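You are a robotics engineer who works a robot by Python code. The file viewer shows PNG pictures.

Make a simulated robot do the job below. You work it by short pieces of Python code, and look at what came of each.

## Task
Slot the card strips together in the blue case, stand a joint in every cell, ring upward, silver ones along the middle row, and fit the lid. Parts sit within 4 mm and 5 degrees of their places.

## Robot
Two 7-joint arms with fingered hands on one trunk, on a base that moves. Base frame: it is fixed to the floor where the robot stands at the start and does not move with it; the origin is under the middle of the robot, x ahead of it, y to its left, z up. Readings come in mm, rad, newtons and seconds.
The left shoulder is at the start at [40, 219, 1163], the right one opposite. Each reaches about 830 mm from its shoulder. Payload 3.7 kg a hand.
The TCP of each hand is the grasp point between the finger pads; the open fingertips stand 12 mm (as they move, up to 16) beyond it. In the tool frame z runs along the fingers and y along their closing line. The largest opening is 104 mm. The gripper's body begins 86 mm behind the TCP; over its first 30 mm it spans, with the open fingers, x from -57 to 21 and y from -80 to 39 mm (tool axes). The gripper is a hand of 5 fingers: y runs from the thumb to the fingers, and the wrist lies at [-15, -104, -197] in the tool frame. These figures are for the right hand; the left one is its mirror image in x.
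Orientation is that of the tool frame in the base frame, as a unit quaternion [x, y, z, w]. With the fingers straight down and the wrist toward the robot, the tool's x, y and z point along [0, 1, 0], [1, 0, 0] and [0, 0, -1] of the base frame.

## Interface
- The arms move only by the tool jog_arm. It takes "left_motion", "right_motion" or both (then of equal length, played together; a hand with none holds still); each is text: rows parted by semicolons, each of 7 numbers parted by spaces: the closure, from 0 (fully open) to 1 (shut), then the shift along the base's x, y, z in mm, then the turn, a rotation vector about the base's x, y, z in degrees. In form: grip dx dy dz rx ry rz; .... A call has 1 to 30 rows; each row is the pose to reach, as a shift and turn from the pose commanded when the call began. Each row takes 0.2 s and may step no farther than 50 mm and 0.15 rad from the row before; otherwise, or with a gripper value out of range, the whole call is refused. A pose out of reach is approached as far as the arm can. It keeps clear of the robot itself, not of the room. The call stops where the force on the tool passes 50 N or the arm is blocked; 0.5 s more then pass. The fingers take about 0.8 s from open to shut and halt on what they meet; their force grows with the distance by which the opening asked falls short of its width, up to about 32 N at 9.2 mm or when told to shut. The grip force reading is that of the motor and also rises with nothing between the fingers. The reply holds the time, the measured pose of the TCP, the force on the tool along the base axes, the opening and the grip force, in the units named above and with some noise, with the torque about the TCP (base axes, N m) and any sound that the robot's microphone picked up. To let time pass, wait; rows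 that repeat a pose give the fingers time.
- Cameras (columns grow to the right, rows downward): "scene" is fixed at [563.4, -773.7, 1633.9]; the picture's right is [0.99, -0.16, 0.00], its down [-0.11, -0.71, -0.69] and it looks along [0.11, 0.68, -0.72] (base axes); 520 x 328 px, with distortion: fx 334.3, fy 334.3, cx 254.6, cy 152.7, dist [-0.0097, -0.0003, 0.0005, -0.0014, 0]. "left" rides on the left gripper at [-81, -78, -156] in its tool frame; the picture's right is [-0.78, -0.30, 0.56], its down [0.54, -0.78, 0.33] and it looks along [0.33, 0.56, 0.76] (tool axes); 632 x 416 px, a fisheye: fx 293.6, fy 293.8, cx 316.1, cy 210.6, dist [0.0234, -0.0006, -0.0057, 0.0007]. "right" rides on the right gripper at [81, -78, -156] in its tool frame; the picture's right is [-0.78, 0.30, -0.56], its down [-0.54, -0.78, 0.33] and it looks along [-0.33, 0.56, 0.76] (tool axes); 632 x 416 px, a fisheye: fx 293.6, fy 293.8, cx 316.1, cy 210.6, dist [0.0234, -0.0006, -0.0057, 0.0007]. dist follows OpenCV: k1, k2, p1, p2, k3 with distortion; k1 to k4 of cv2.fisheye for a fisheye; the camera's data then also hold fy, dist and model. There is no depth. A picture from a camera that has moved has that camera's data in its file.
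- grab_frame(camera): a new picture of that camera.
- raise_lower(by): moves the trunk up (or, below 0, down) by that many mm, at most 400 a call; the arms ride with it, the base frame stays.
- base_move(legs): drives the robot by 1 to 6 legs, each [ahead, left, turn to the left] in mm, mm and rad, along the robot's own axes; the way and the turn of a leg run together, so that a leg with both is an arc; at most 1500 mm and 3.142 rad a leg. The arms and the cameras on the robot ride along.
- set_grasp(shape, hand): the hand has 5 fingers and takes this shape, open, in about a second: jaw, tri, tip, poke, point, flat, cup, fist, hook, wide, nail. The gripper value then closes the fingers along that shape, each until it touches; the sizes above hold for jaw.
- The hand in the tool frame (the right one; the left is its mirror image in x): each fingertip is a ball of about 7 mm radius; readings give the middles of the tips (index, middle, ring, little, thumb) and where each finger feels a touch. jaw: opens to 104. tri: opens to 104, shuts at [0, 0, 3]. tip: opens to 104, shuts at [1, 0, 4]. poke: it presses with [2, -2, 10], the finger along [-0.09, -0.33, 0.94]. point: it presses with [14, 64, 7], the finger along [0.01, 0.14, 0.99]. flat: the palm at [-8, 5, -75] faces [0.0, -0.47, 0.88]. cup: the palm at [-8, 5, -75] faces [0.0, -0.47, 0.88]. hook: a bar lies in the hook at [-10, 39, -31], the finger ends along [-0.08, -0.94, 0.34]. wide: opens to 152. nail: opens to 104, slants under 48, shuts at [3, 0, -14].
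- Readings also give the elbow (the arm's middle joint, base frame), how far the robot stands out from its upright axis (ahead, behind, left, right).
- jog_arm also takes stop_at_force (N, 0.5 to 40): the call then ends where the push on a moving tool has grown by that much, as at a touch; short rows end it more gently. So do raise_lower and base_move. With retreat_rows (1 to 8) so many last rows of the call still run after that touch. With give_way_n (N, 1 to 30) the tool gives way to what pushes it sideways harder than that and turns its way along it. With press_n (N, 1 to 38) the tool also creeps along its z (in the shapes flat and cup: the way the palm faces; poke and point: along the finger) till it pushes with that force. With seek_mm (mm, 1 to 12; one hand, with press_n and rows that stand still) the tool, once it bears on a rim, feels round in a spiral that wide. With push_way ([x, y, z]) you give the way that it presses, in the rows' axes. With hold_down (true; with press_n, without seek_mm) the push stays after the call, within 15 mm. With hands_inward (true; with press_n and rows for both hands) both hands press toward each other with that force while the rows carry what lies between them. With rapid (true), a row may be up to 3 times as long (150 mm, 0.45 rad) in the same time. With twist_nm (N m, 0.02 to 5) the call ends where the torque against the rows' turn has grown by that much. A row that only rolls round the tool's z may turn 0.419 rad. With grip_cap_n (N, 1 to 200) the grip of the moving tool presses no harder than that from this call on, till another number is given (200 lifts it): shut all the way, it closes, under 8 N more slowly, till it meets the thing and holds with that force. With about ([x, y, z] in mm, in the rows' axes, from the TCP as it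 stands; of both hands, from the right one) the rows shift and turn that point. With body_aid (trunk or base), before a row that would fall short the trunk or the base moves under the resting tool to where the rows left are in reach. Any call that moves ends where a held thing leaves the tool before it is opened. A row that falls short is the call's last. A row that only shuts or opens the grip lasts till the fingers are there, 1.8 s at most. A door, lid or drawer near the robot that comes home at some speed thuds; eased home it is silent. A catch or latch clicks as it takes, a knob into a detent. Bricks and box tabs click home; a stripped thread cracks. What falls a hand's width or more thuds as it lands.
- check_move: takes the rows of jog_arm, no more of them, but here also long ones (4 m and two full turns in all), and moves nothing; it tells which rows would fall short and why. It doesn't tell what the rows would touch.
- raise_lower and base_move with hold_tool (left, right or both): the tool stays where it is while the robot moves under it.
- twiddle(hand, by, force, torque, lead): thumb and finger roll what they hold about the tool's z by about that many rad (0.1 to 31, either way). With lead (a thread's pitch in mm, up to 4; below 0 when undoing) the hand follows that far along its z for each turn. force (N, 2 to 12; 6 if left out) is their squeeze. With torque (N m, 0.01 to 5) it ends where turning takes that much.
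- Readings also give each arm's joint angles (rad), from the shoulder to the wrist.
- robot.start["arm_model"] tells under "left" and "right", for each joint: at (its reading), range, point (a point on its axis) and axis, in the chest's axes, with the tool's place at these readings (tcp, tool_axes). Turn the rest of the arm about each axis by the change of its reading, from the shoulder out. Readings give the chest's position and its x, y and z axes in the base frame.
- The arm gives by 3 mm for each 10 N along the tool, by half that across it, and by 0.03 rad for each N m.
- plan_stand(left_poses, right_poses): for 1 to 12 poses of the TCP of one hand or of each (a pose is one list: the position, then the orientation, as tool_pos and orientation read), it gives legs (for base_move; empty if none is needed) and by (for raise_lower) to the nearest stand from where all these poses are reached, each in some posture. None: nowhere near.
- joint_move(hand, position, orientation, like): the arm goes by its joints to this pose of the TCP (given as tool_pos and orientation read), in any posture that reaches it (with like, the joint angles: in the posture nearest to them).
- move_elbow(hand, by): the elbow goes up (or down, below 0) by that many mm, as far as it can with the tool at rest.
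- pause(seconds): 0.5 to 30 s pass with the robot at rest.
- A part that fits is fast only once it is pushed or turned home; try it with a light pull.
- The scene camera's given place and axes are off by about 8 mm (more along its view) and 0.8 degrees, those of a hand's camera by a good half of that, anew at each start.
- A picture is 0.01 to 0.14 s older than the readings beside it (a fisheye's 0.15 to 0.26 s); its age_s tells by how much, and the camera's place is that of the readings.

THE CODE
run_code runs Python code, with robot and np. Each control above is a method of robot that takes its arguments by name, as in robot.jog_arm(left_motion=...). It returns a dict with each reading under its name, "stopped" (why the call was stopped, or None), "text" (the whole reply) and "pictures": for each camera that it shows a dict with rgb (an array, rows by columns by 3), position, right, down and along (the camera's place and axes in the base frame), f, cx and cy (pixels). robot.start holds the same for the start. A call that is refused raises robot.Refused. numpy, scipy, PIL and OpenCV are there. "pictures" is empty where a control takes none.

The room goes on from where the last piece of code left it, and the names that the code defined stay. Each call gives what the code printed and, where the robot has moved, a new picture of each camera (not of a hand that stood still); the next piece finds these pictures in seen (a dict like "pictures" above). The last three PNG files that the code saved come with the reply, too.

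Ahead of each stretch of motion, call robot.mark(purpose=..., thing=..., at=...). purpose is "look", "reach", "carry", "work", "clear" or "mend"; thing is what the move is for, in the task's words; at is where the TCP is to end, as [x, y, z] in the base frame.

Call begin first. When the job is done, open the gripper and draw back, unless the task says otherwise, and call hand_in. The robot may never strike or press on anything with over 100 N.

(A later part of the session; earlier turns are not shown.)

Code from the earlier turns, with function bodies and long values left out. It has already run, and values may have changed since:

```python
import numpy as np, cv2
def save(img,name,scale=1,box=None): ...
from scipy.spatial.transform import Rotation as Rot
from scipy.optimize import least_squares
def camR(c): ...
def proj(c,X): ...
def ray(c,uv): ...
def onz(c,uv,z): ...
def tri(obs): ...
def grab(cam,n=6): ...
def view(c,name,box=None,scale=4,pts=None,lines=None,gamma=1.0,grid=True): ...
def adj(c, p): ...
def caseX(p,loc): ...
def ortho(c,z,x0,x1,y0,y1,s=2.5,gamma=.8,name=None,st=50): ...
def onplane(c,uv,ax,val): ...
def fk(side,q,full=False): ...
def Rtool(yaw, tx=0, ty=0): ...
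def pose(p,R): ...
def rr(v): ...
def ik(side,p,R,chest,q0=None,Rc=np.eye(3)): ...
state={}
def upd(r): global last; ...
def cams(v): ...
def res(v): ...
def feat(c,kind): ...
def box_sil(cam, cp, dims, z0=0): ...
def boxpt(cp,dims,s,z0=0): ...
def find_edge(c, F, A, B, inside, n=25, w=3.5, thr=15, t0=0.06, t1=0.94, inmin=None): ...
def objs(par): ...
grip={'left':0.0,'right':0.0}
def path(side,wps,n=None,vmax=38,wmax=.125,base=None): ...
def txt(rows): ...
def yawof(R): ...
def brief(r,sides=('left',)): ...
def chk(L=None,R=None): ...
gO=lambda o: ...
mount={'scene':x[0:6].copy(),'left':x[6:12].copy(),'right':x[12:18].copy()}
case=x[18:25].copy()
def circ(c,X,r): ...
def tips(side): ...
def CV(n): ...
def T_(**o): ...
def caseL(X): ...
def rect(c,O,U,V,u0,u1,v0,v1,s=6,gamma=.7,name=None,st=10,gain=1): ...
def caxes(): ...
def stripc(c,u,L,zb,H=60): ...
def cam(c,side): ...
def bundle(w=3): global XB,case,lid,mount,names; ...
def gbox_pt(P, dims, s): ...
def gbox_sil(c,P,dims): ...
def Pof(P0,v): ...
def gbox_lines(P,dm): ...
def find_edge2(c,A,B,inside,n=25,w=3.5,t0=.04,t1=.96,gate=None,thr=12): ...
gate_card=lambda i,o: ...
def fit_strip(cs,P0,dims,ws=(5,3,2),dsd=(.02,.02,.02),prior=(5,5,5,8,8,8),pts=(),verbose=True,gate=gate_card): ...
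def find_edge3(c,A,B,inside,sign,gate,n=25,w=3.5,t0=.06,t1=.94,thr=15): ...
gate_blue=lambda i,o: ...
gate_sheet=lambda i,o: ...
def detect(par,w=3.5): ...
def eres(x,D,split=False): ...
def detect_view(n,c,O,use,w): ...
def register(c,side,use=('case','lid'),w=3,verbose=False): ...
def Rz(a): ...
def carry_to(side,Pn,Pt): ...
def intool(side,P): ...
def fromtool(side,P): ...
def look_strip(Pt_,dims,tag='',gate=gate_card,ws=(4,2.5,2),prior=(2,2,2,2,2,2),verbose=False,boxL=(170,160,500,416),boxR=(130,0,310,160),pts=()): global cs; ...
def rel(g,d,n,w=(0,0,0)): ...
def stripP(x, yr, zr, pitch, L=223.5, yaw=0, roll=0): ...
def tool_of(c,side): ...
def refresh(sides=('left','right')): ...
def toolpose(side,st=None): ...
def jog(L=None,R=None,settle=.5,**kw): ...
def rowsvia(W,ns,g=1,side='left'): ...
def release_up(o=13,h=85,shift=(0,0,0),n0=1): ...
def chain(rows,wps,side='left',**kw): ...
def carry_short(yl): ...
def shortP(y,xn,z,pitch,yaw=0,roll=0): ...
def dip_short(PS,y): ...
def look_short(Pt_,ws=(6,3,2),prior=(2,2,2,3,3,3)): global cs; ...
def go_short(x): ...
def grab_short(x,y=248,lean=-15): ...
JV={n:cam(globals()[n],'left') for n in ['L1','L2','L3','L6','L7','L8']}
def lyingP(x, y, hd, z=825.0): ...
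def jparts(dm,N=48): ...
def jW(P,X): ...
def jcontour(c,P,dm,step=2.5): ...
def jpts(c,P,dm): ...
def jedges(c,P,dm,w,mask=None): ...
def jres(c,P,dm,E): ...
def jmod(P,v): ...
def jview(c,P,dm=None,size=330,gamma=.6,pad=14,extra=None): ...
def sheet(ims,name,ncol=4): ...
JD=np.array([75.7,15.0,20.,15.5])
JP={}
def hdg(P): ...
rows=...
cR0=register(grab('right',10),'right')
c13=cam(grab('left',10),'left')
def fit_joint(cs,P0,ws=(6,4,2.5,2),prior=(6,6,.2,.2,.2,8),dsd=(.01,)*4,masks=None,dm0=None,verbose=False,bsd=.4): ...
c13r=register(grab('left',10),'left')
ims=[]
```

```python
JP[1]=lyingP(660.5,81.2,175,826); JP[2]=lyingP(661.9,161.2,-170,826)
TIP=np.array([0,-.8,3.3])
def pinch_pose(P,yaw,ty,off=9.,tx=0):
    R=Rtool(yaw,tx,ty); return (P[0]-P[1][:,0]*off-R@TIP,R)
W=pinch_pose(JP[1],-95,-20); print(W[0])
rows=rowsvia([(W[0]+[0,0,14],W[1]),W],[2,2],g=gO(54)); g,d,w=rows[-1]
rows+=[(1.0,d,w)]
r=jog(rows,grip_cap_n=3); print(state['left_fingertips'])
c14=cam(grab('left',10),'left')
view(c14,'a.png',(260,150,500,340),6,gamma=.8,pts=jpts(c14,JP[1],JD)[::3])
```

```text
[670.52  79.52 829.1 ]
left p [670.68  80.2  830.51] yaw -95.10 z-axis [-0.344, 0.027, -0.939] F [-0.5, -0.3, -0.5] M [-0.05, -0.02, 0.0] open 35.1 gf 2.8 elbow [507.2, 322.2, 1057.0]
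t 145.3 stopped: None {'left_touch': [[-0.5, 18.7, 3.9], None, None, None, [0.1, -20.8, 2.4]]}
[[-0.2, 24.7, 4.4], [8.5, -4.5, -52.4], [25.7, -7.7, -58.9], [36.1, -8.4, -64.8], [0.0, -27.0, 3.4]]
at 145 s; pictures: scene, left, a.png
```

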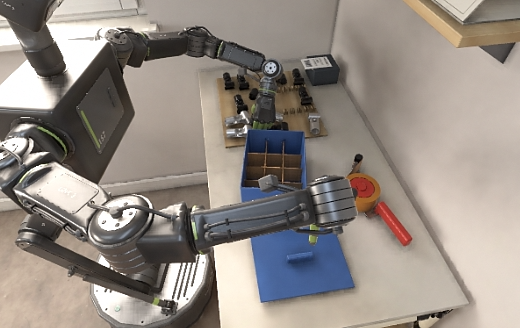

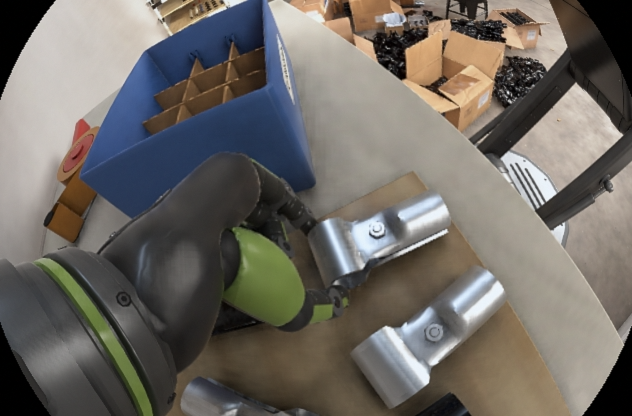

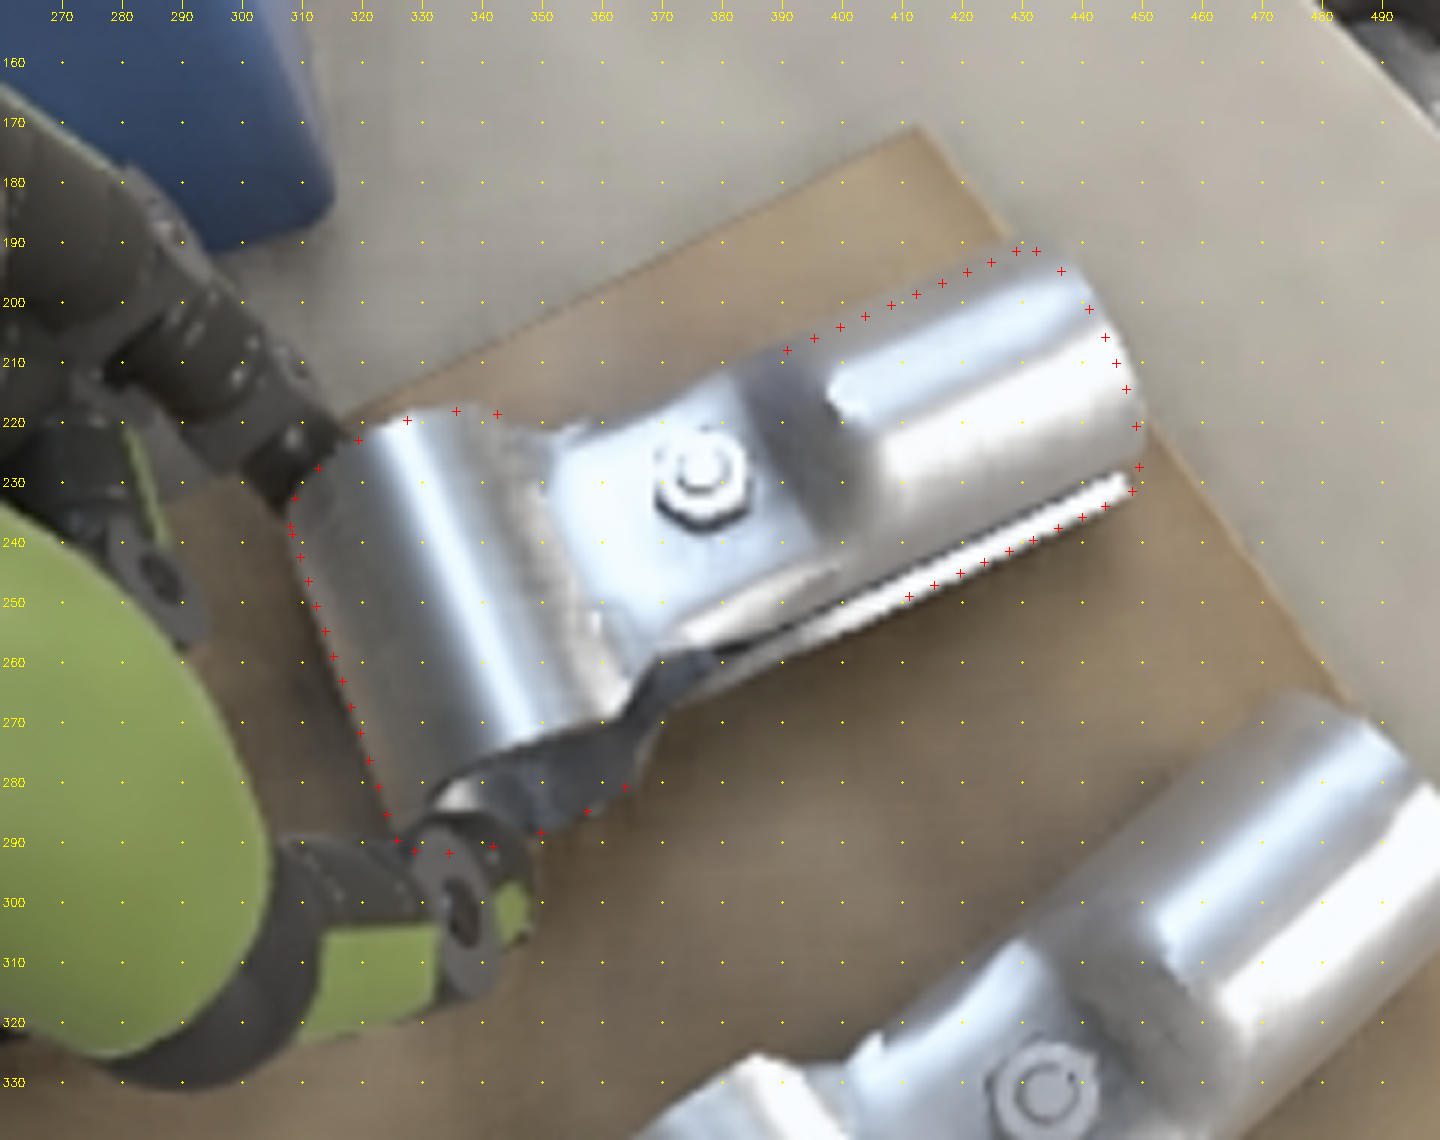

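```python
def arc_pts(P,off=9.,els=(18,30,43,56,68,78),grow=1.0):
    L=JD[0]+off; rad=np.hypot(L,15.7); e0=np.arctan2(15.7,L); a=P[1][:,0]
    out=[]
    for e in np.radians(els):
        r_=rad+grow*(e-e0)/1.2
        out.append(a*(L-r_*np.cos(e))+np.array([0,0,r_*np.sin(e)-15.7]))
    return out
robot.mark(purpose='carry',thing='silver joint',at=[float(a) for a in caseX(case,[0,-83,92])[0]])
A=arc_pts(JP[1],grow=2.0); print(np.round(A,1))
rows=[(1.0,d,np.zeros(3)) for d in A]+[(1.0,A[-1]+[-3,0,12],np.zeros(3)),(1.0,A[-1]+[-3,0,24],np.zeros(3))]
r=jog(rows); print(state['left_fingertips'])
c15=cam(grab('left',10),'left')
view(c15,'a.png',(260,130,500,360),5,gamma=.8)
```

```text
[[ -2.6   0.2  11. ]
 [ -9.6   0.8  27.7]
 [-20.9   1.8  43.7]
 [-35.7   3.1  56.8]
 [-51.6   4.5  65.7]
 [-66.1   5.8  70.5]]
left p [602.64  86.71 924.6 ] yaw -95.03 z-axis [-0.343, 0.029, -0.939] F [-0.4, 0.2, -0.8] M [0.01, 0.05, 0.0] open 34.4 gf 3.2 elbow [468.1, 372.6, 1105.0]
t 147.4 stopped: None {'left_touch': [[1.1, 19.6, 4.0], None, None, None, [0.3, -20.4, 2.8]]}
[[0.1, 24.3, 4.1], [8.5, -4.5, -52.4], [25.1, -5.6, -60.4], [36.9, -7.6, -66.1], [-0.6, -26.4, 3.6]]
at 147 s; pictures: scene, left, a.png
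```

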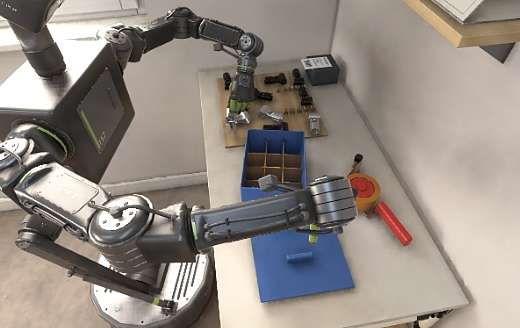

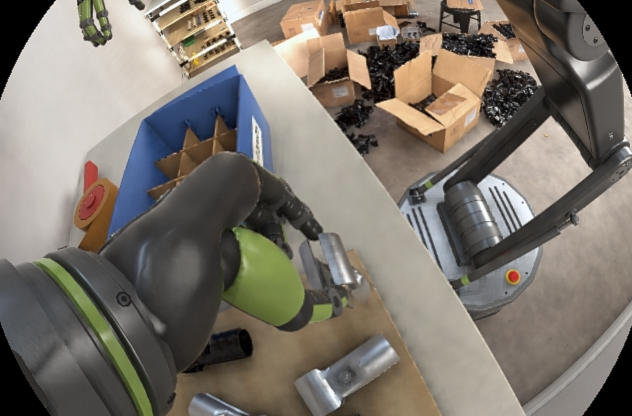

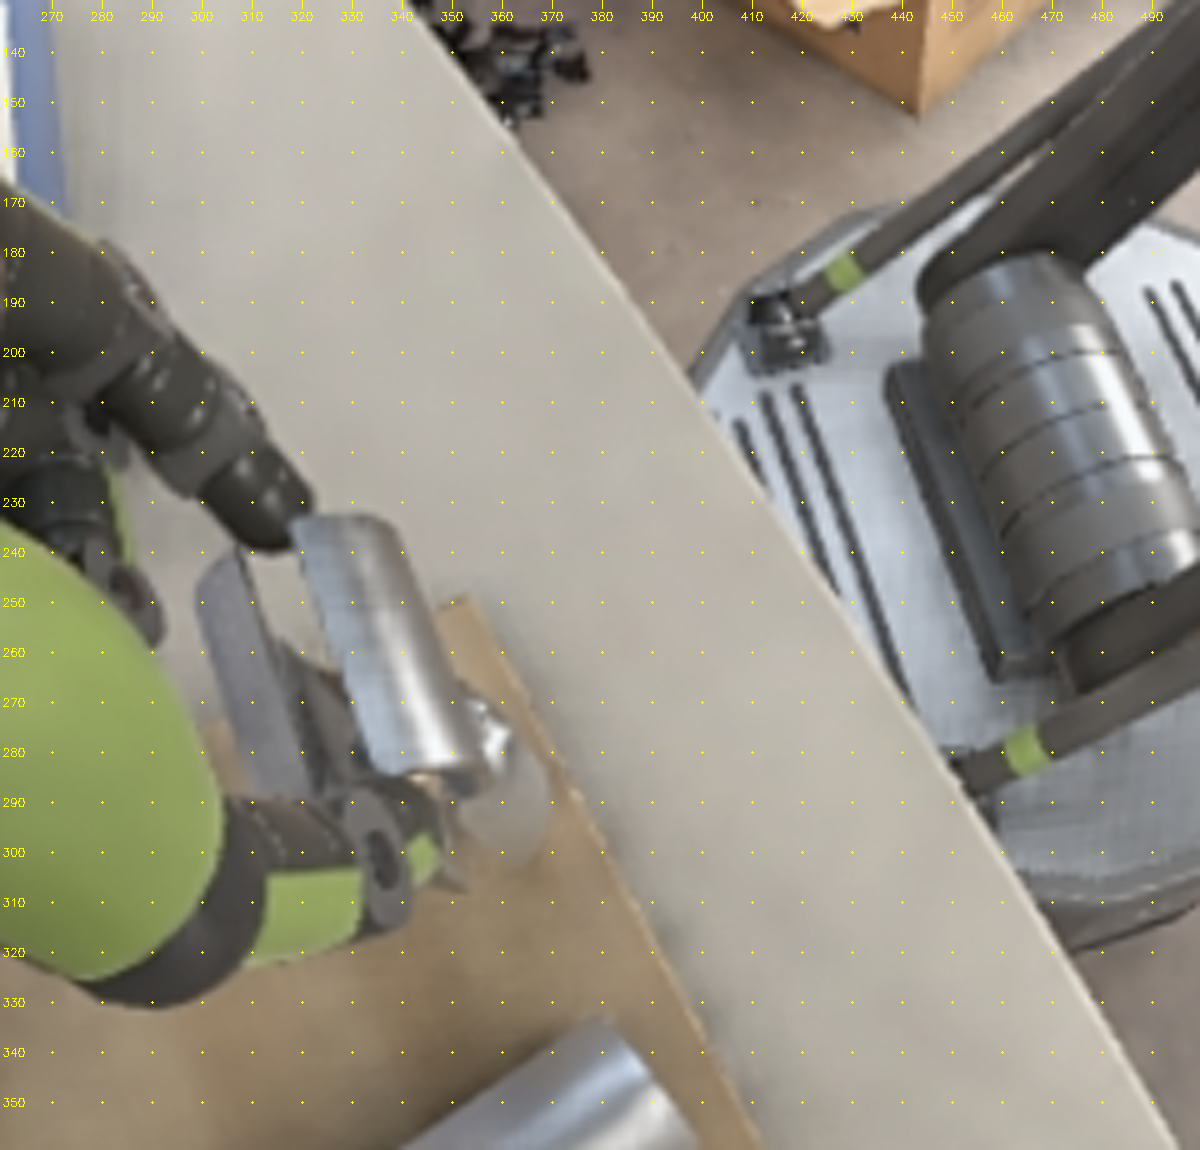

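```python
def hangP(side='left',ang=0,off=9.,sgn=1):
    # ang: swing about the closing line, + = tube end toward tool +x
    p,R=toolpose(side); b=R[:,1]; dn=np.array([0,0,-1.]); dn=dn-b*(b@dn); dn/=np.linalg.norm(dn)
    a=Rot.from_rotvec(b*np.radians(ang)).apply(dn)
    return (p+R@TIP+a*off,np.stack([a,b,np.cross(a,b)],1))
cS=register(grab('scene',12),'scene') if 'scene' in mount else None
cR=register(grab('right',10),'right')
ims=[]
for ang in (-15,-8,0):
    P=hangP(ang=ang); ims+=[jview(c15,P,size=500)]
for ang in (-15,-8,0):
    P=hangP(ang=ang); ims+=[jview(cS,P,size=500,pad=8)]
sheet(ims,'a.png',3)
print(proj(cR,jW(hangP(),np.array([[0,0,0],[76,0,0]]))))
```

```text
[[168.42 -25.57]
 [157.99   6.69]]
at 147 s; pictures: a.png
```

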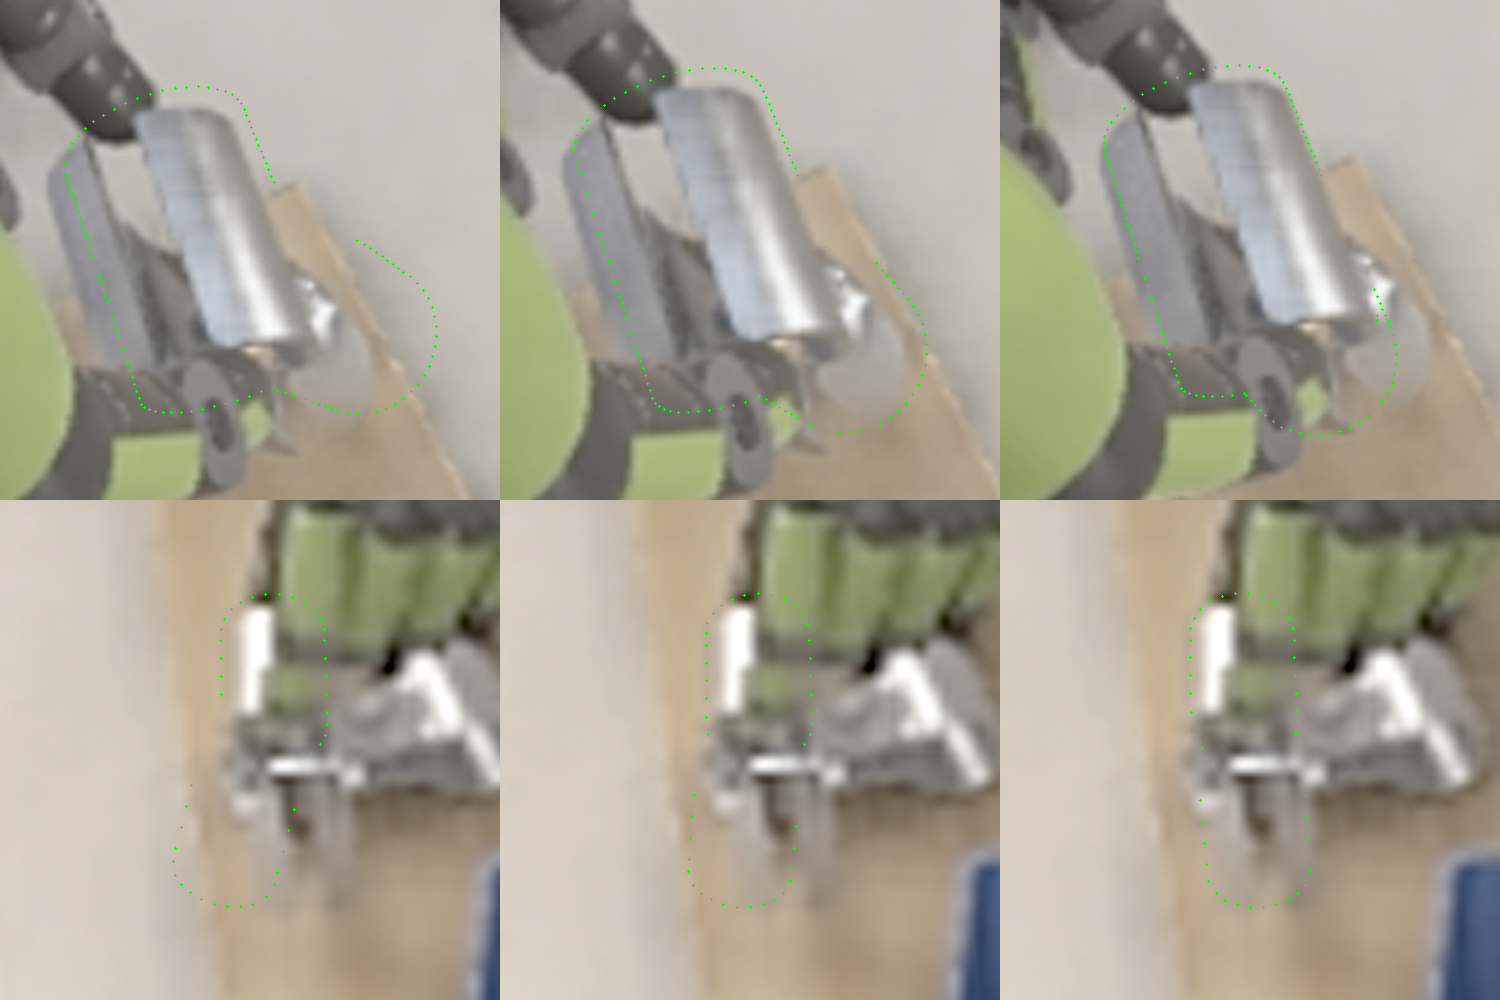

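```python
def cellW(x,y,z): return caseX(case,[x,y,z])[0]
def over(x,y,zb,R,off=9.):
    # TCP so that a joint hanging straight has its foot at local (x,y,zb)
    return cellW(x,y,zb+JD[0]+off)-R@TIP
YX=case[3]
Rt=Rtool(YX,0,-17)
rows=path('left',[([612,80,985],Rtool(-82,0,-19),1),([645,20,1018],Rtool(-62,0,-18),1),(over(-3,-50,122,Rt),Rtool(-20,0,-17),1),(over(0,-83,106,Rt),Rt,1)],vmax=32,wmax=.11)
print(len(rows)); chk(rows,None)
r=jog(rows,settle=1.0); print(state['left_fingertips'])
cs=[register(grab('left',10),'left'),register(grab('right',10),'right')]
P=hangP()
sheet([jview(c,P,size=750) for c in cs],'a.png',2)
```

```text
15
every row is in reach
left fingertips at the last pose, as now bent (base frame): [[716.0, -216.0, 992.0], [693.0, -186.0, 1043.0], [695.0, -168.0, 1046.0], [697.0, -155.0, 1049.0], [666.0, -205.0, 994.0]]
left p [ 689.89 -210.25  999.43] yaw -12.99 z-axis [-0.064, -0.285, -0.956] F [0.8, 0.1, -2.4] M [0.03, 0.0, 0.01] open 34.4 gf 3.2 elbow [596.7, 171.2, 1119.3]
t 151.6 stopped: None {'left_touch': [[1.1, 20.2, 3.6], None, None, None, [0.3, -19.8, 3.0]]}
[[0.1, 24.3, 4.1], [8.5, -4.5, -52.4], [25.1, -5.6, -60.4], [36.9, -7.6, -66.1], [-0.6, -26.4, 3.6]]
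at 152 s; pictures: scene, left, a.png
```

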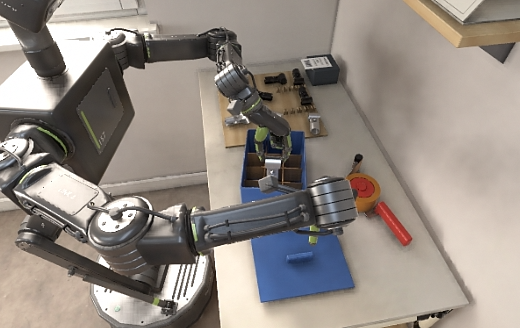

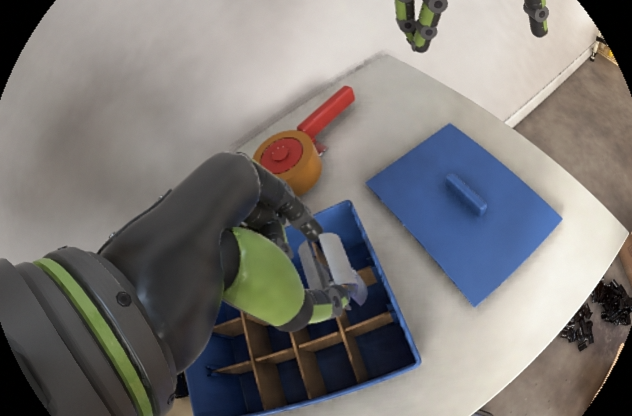

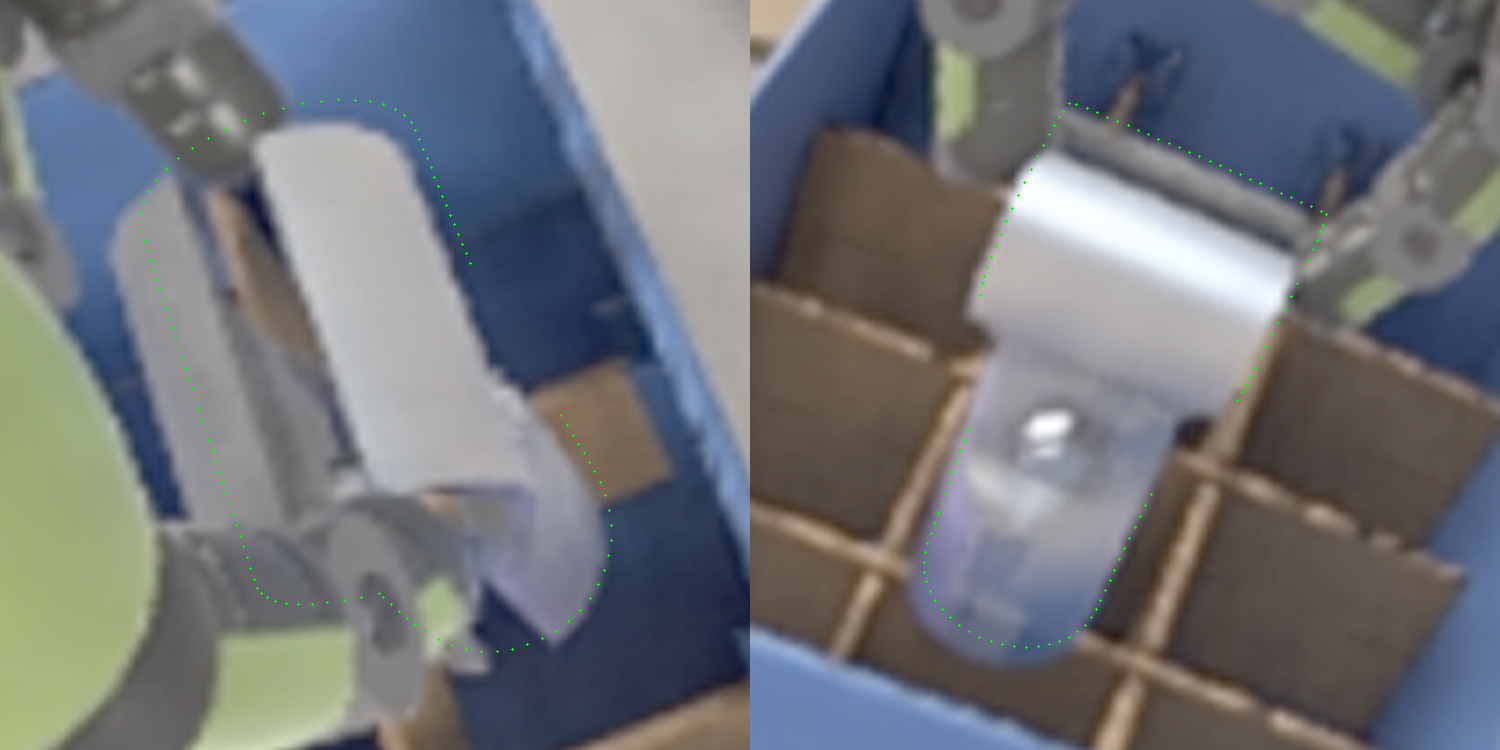

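```python
maskL=np.zeros((416,632),np.uint8)
cv2.fillPoly(maskL,[np.array([(200,200),(262,215),(300,250),(307,286),(322,287),(333,281),(345,285),(351,296),(350,309),(335,320),(290,335),(200,330)],np.int32),
                    np.array([(270,170),(300,190),(322,222),(322,238),(312,243),(296,232),(296,258),(270,250)],np.int32)],1)
def look_joint(P0=None,prior=(3,3,3,5,5,4),size=600,name='a.png',show=True,ws=(4,3,2,1.5)):
    global cs
    cs=[register(grab('left',10),'left'),register(grab('right',10),'right')]
    P,dm=fit_joint(cs,hangP() if P0 is None else P0,ws=ws,prior=prior,masks=[maskL,None],verbose=True)
    jreport(P)
    if show: sheet([jview(c,P,size=size) for c in cs],name,2)
    return P
def jreport(P):
    ex,ey,ez=caxes(); a=P[1][:,0]; b=P[1][:,1]
    print('ring',caseL(P[0]).ravel().round(1),'foot',caseL(P[0]+a*JD[0]).ravel().round(1),'foot lean x,y deg',np.degrees([a@ex,a@ey]).round(1),'ring axis deg',np.degrees(np.arctan2(b@ey,b@ex)).round(1))
    p,R=toolpose('left'); print('  pinch in joint frame',(P[1].T@(p+R@TIP-P[0])).round(1))
P=look_joint(size=750)
```

```text
[(43, 0.25), (73, 0.18)] v [ 0.12  2.73 -3.78 -0.49  0.23 -0.3 ] bloom 0.32
ring [ -3.4 -80.9 179.1] foot [ -3.4 -81.6 103.4] foot lean x,y deg [-0.  -0.5] ring axis deg -0.3
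  pinch in joint frame [-12.8   0.5   2.8]
at 152 s; pictures: a.png
```

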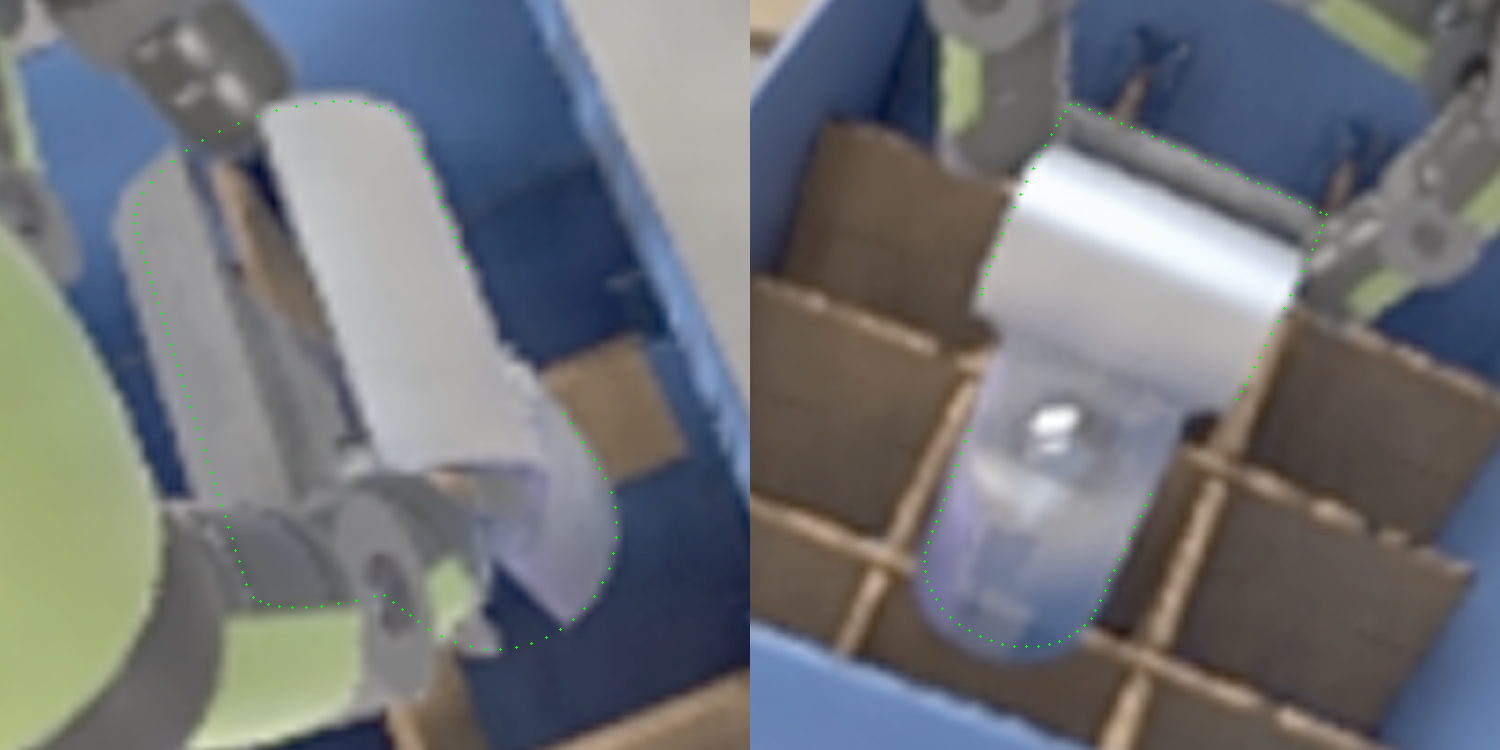

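```python
P2,dm2=fit_joint(cs,(P[0]+[0,0,1.5],P[1]),ws=(5,4,3,2,1.5),prior=(3,3,3,5,5,4),dsd=(2,2,1,2),masks=[maskL,None],verbose=True,dm0=np.array([77.,16.2,20.,16.]),bsd=.1)
print(dm2); JD_=JD.copy(); JD=dm2; jreport(P2); JD=JD_
sheet([jview(c,P2,dm2,size=750) for c in cs],'a.png',2)
print(cs[0]['position']-cam(grab('left',3),'left')['position'])
```

```text
[(45, 0.24), (76, 0.26)] v [ 0.57  0.94 -3.17 -0.34  0.1  -0.79] bloom -0.0
[78.02 16.22 20.62 16.06]
ring [ -3.1 -79.8 177.5] foot [ -3.1 -81.   99.5] foot lean x,y deg [-0.  -0.9] ring axis deg -1.1
  pinch in joint frame [-14.4   0.2   4. ]
[0.8  1.05 0.22]
at 152 s; pictures: a.png
```

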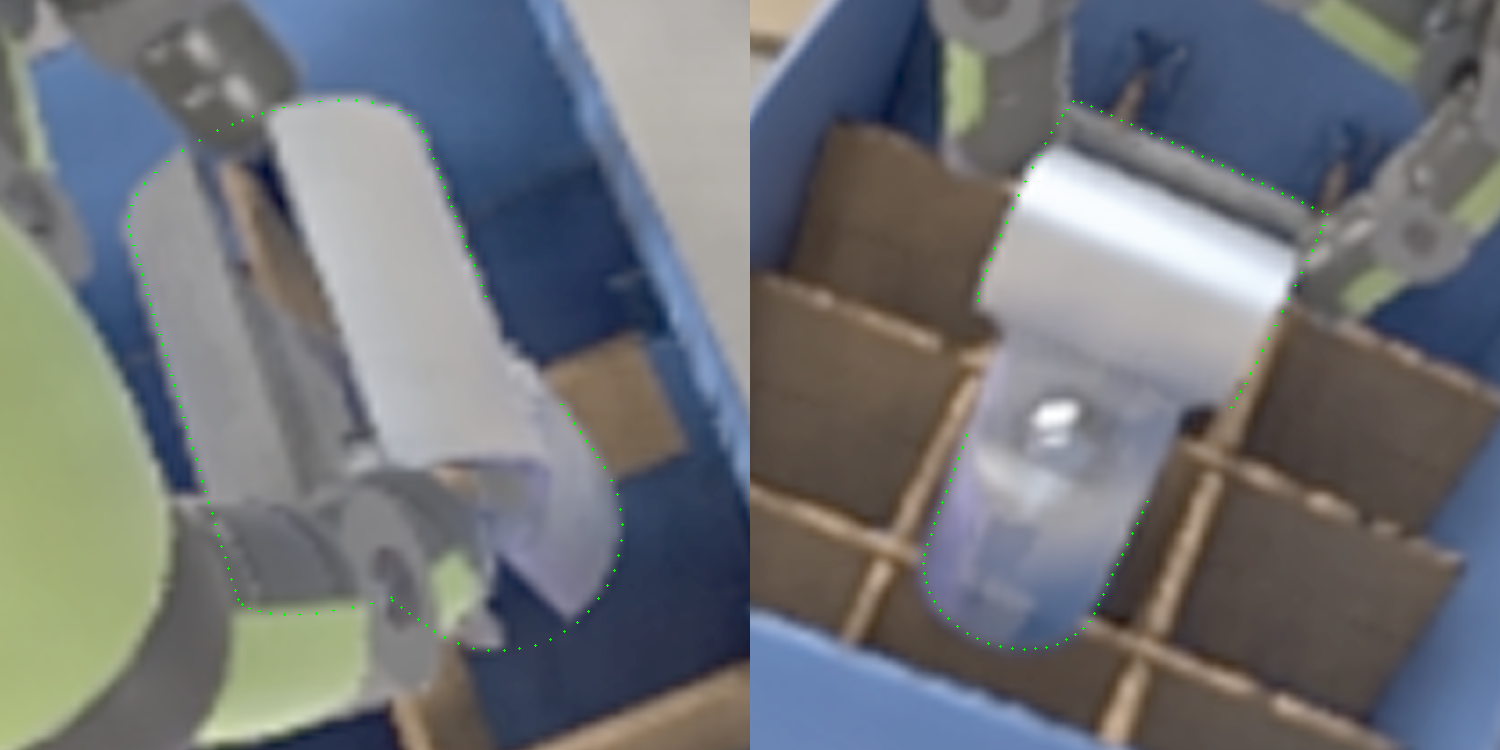

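```python
p,R=toolpose('left'); ft=np.array(state['left_fingertips'],float); tc=np.array([t for t in state['left_touch'] if t is not None],float)
X=np.vstack([p+ft[[0,4]]@R.T,p+tc@R.T])
view(cs[0],'a.png',(285,215,385,315),13,gamma=.7,pts=X)
uv=proj(cs[1],X); print(uv)
u0,v0=uv.mean(0)
view(cs[1],'b.png',(u0-45,v0-25,u0+45,v0+55),14,gamma=.7,pts=X)
view(c15,'c.png',(285,215,385,315),13,gamma=.7)
```

```text
[[235.24  66.17]
 [190.74  46.78]
 [232.02  63.82]
 [197.02  48.4 ]]
at 152 s; pictures: a.png, b.png, c.png
```

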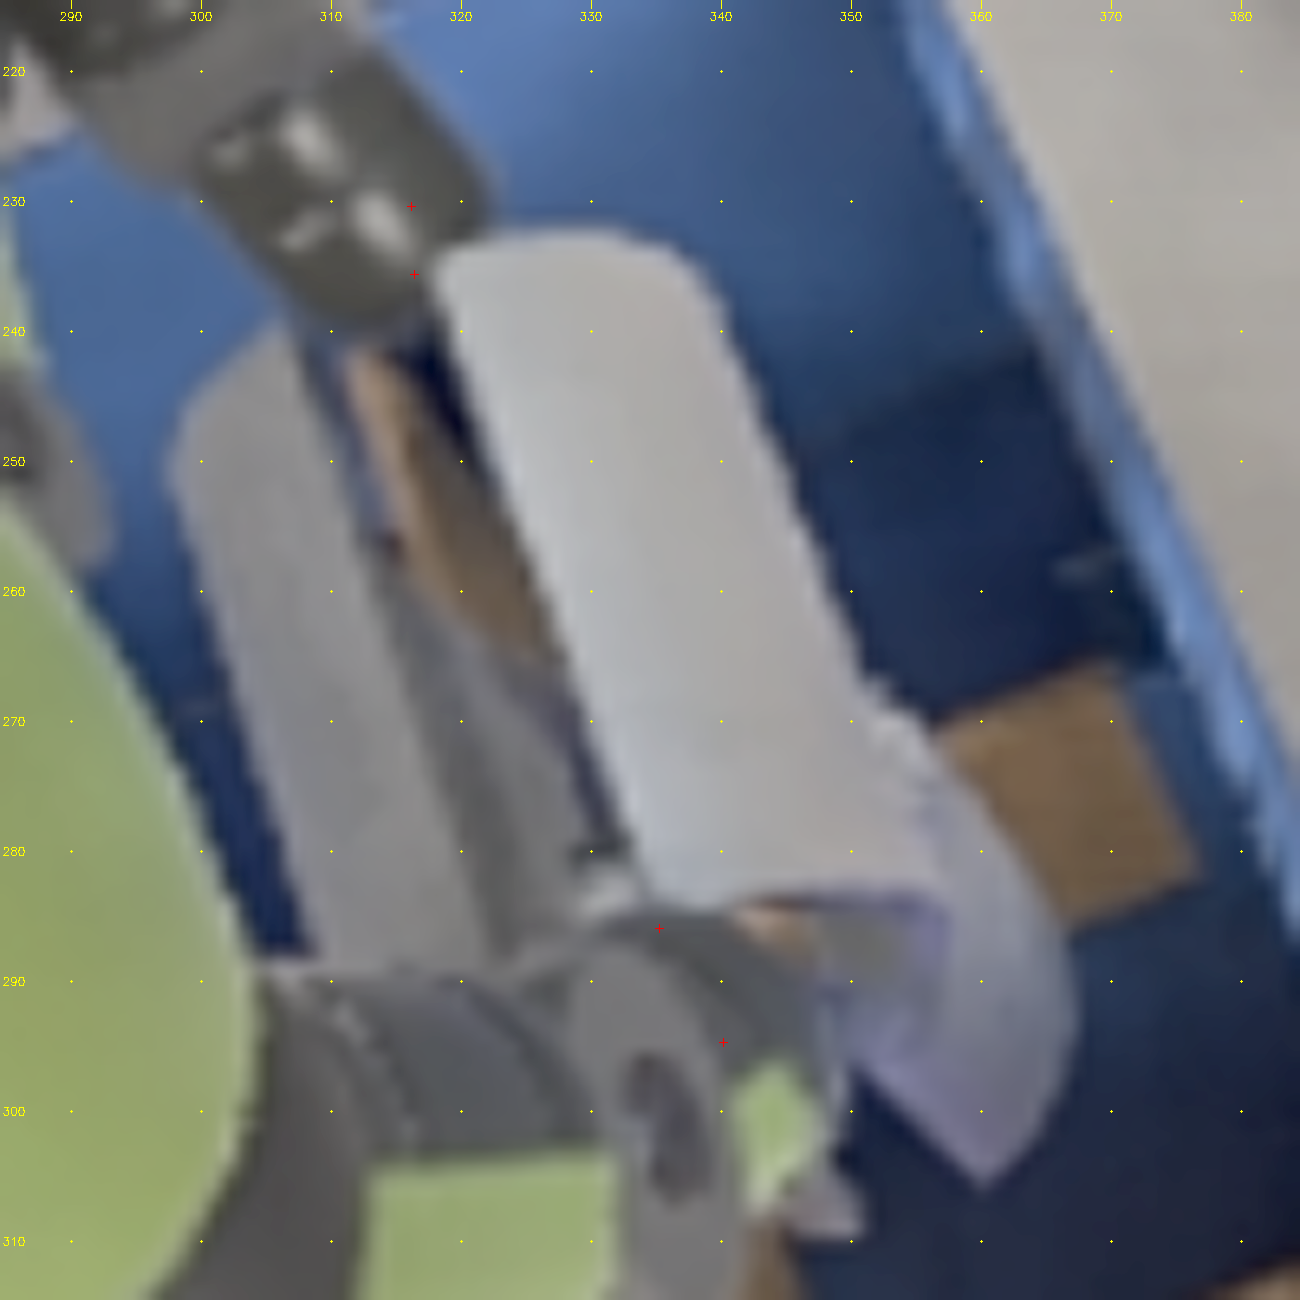

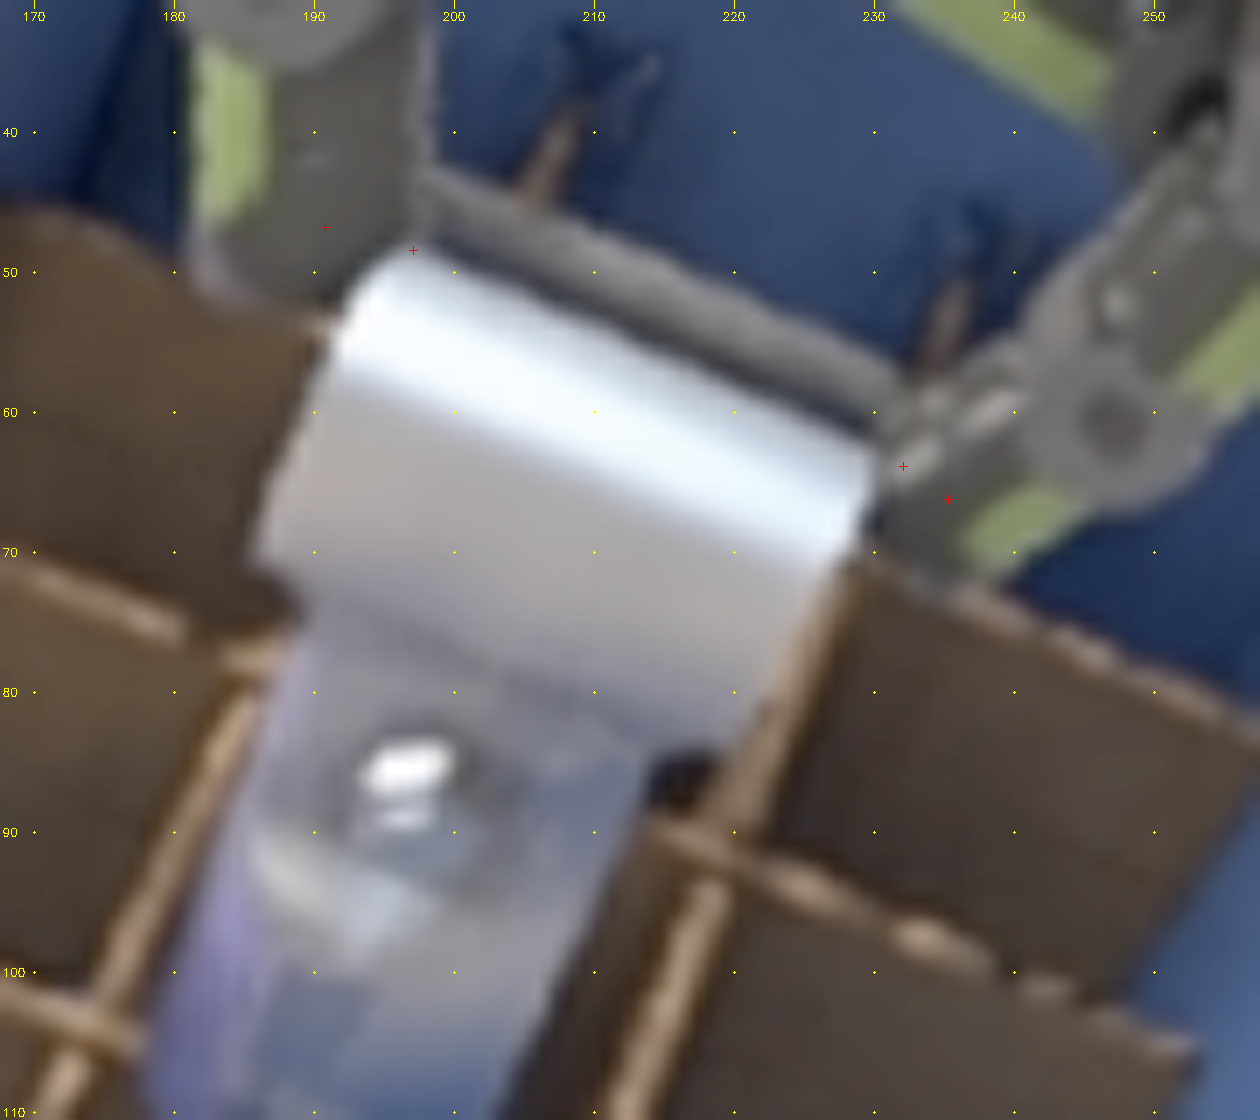

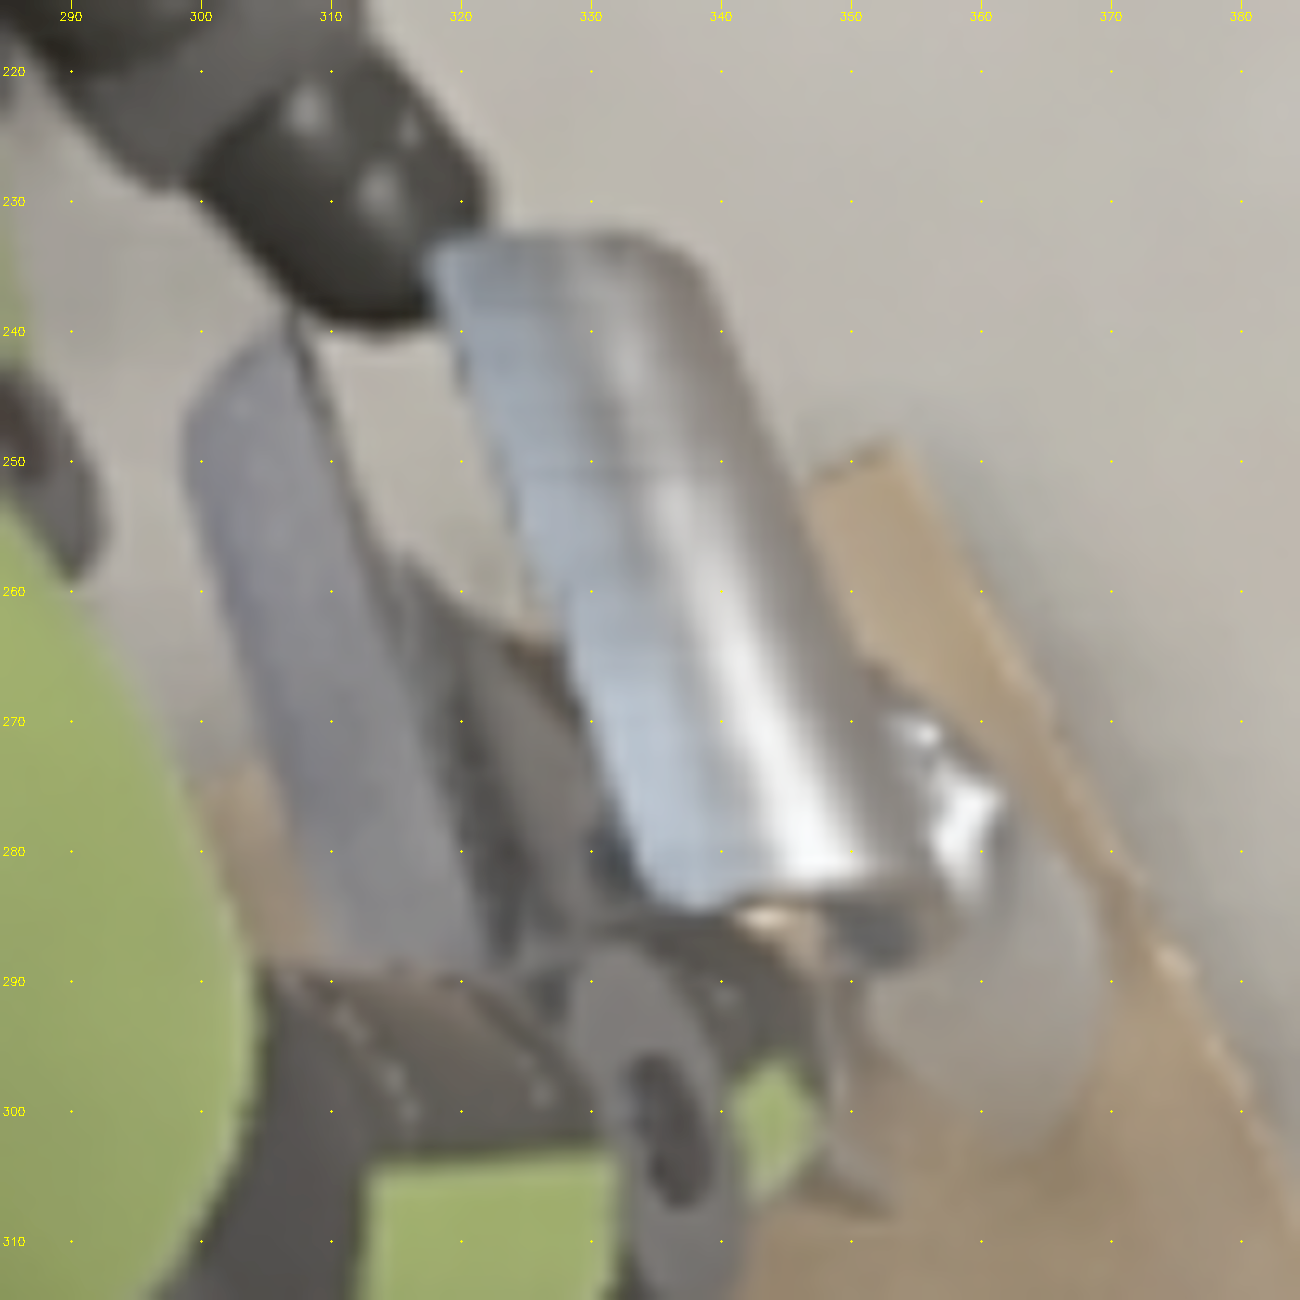

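```python
ex,ey,ez=caxes()
d=ex*3.2+ey*(-2.0)
rows=[(1.0,d*.6+[0,0,-10],np.zeros(3)),(1.0,d+[0,0,-34],np.zeros(3)),(1.0,d+[0,0,-60],np.zeros(3)),(1.0,d+[0,0,-79],np.zeros(3)),(1.0,d+[0,0,-88],np.zeros(3))]
r=jog(rows,settle=0)
r=jog(rel(1.0,[0,0,-14],4),stop_at_force=2.5)
print(caseL(toolpose('left')[0]))
P=look_joint(hangP(off=13),size=750)
```

```text
left p [ 694.31 -212.36  932.67] yaw -13.23 z-axis [-0.066, -0.281, -0.957] F [0.8, -0.1, -0.6] M [-0.02, -0.02, -0.01] open 18.3 gf 0.0 elbow [588.7, 175.5, 1085.2]
t 153.0 stopped: stopped in row 5 (left hand): the held thing left the tool; the commanded pose is now the measured one {}
left p [ 694.54 -211.83  917.23] yaw -13.01 z-axis [-0.065, -0.284, -0.957] F [0.5, -0.4, -0.6] M [-0.01, 0.0, -0.01] open 0.0 gf 3.4 elbow [586.4, 175.8, 1075.7]
t 154.4 stopped: None {}
[[  2.74 -83.07 112.88]]
[(46, 0.35), (27, 0.43)] v [-0.88 -0.23  1.05 -0.92  1.74 -0.34] bloom 0.08
ring [  1.1 -84.5  97.8] foot [ -0.8 -86.2  22.1] foot lean x,y deg [-1.5 -1.3] ring axis deg -0.3
  pinch in joint frame [-12.    0.5  -0.2]
at 154 s; pictures: scene, left, a.png
```

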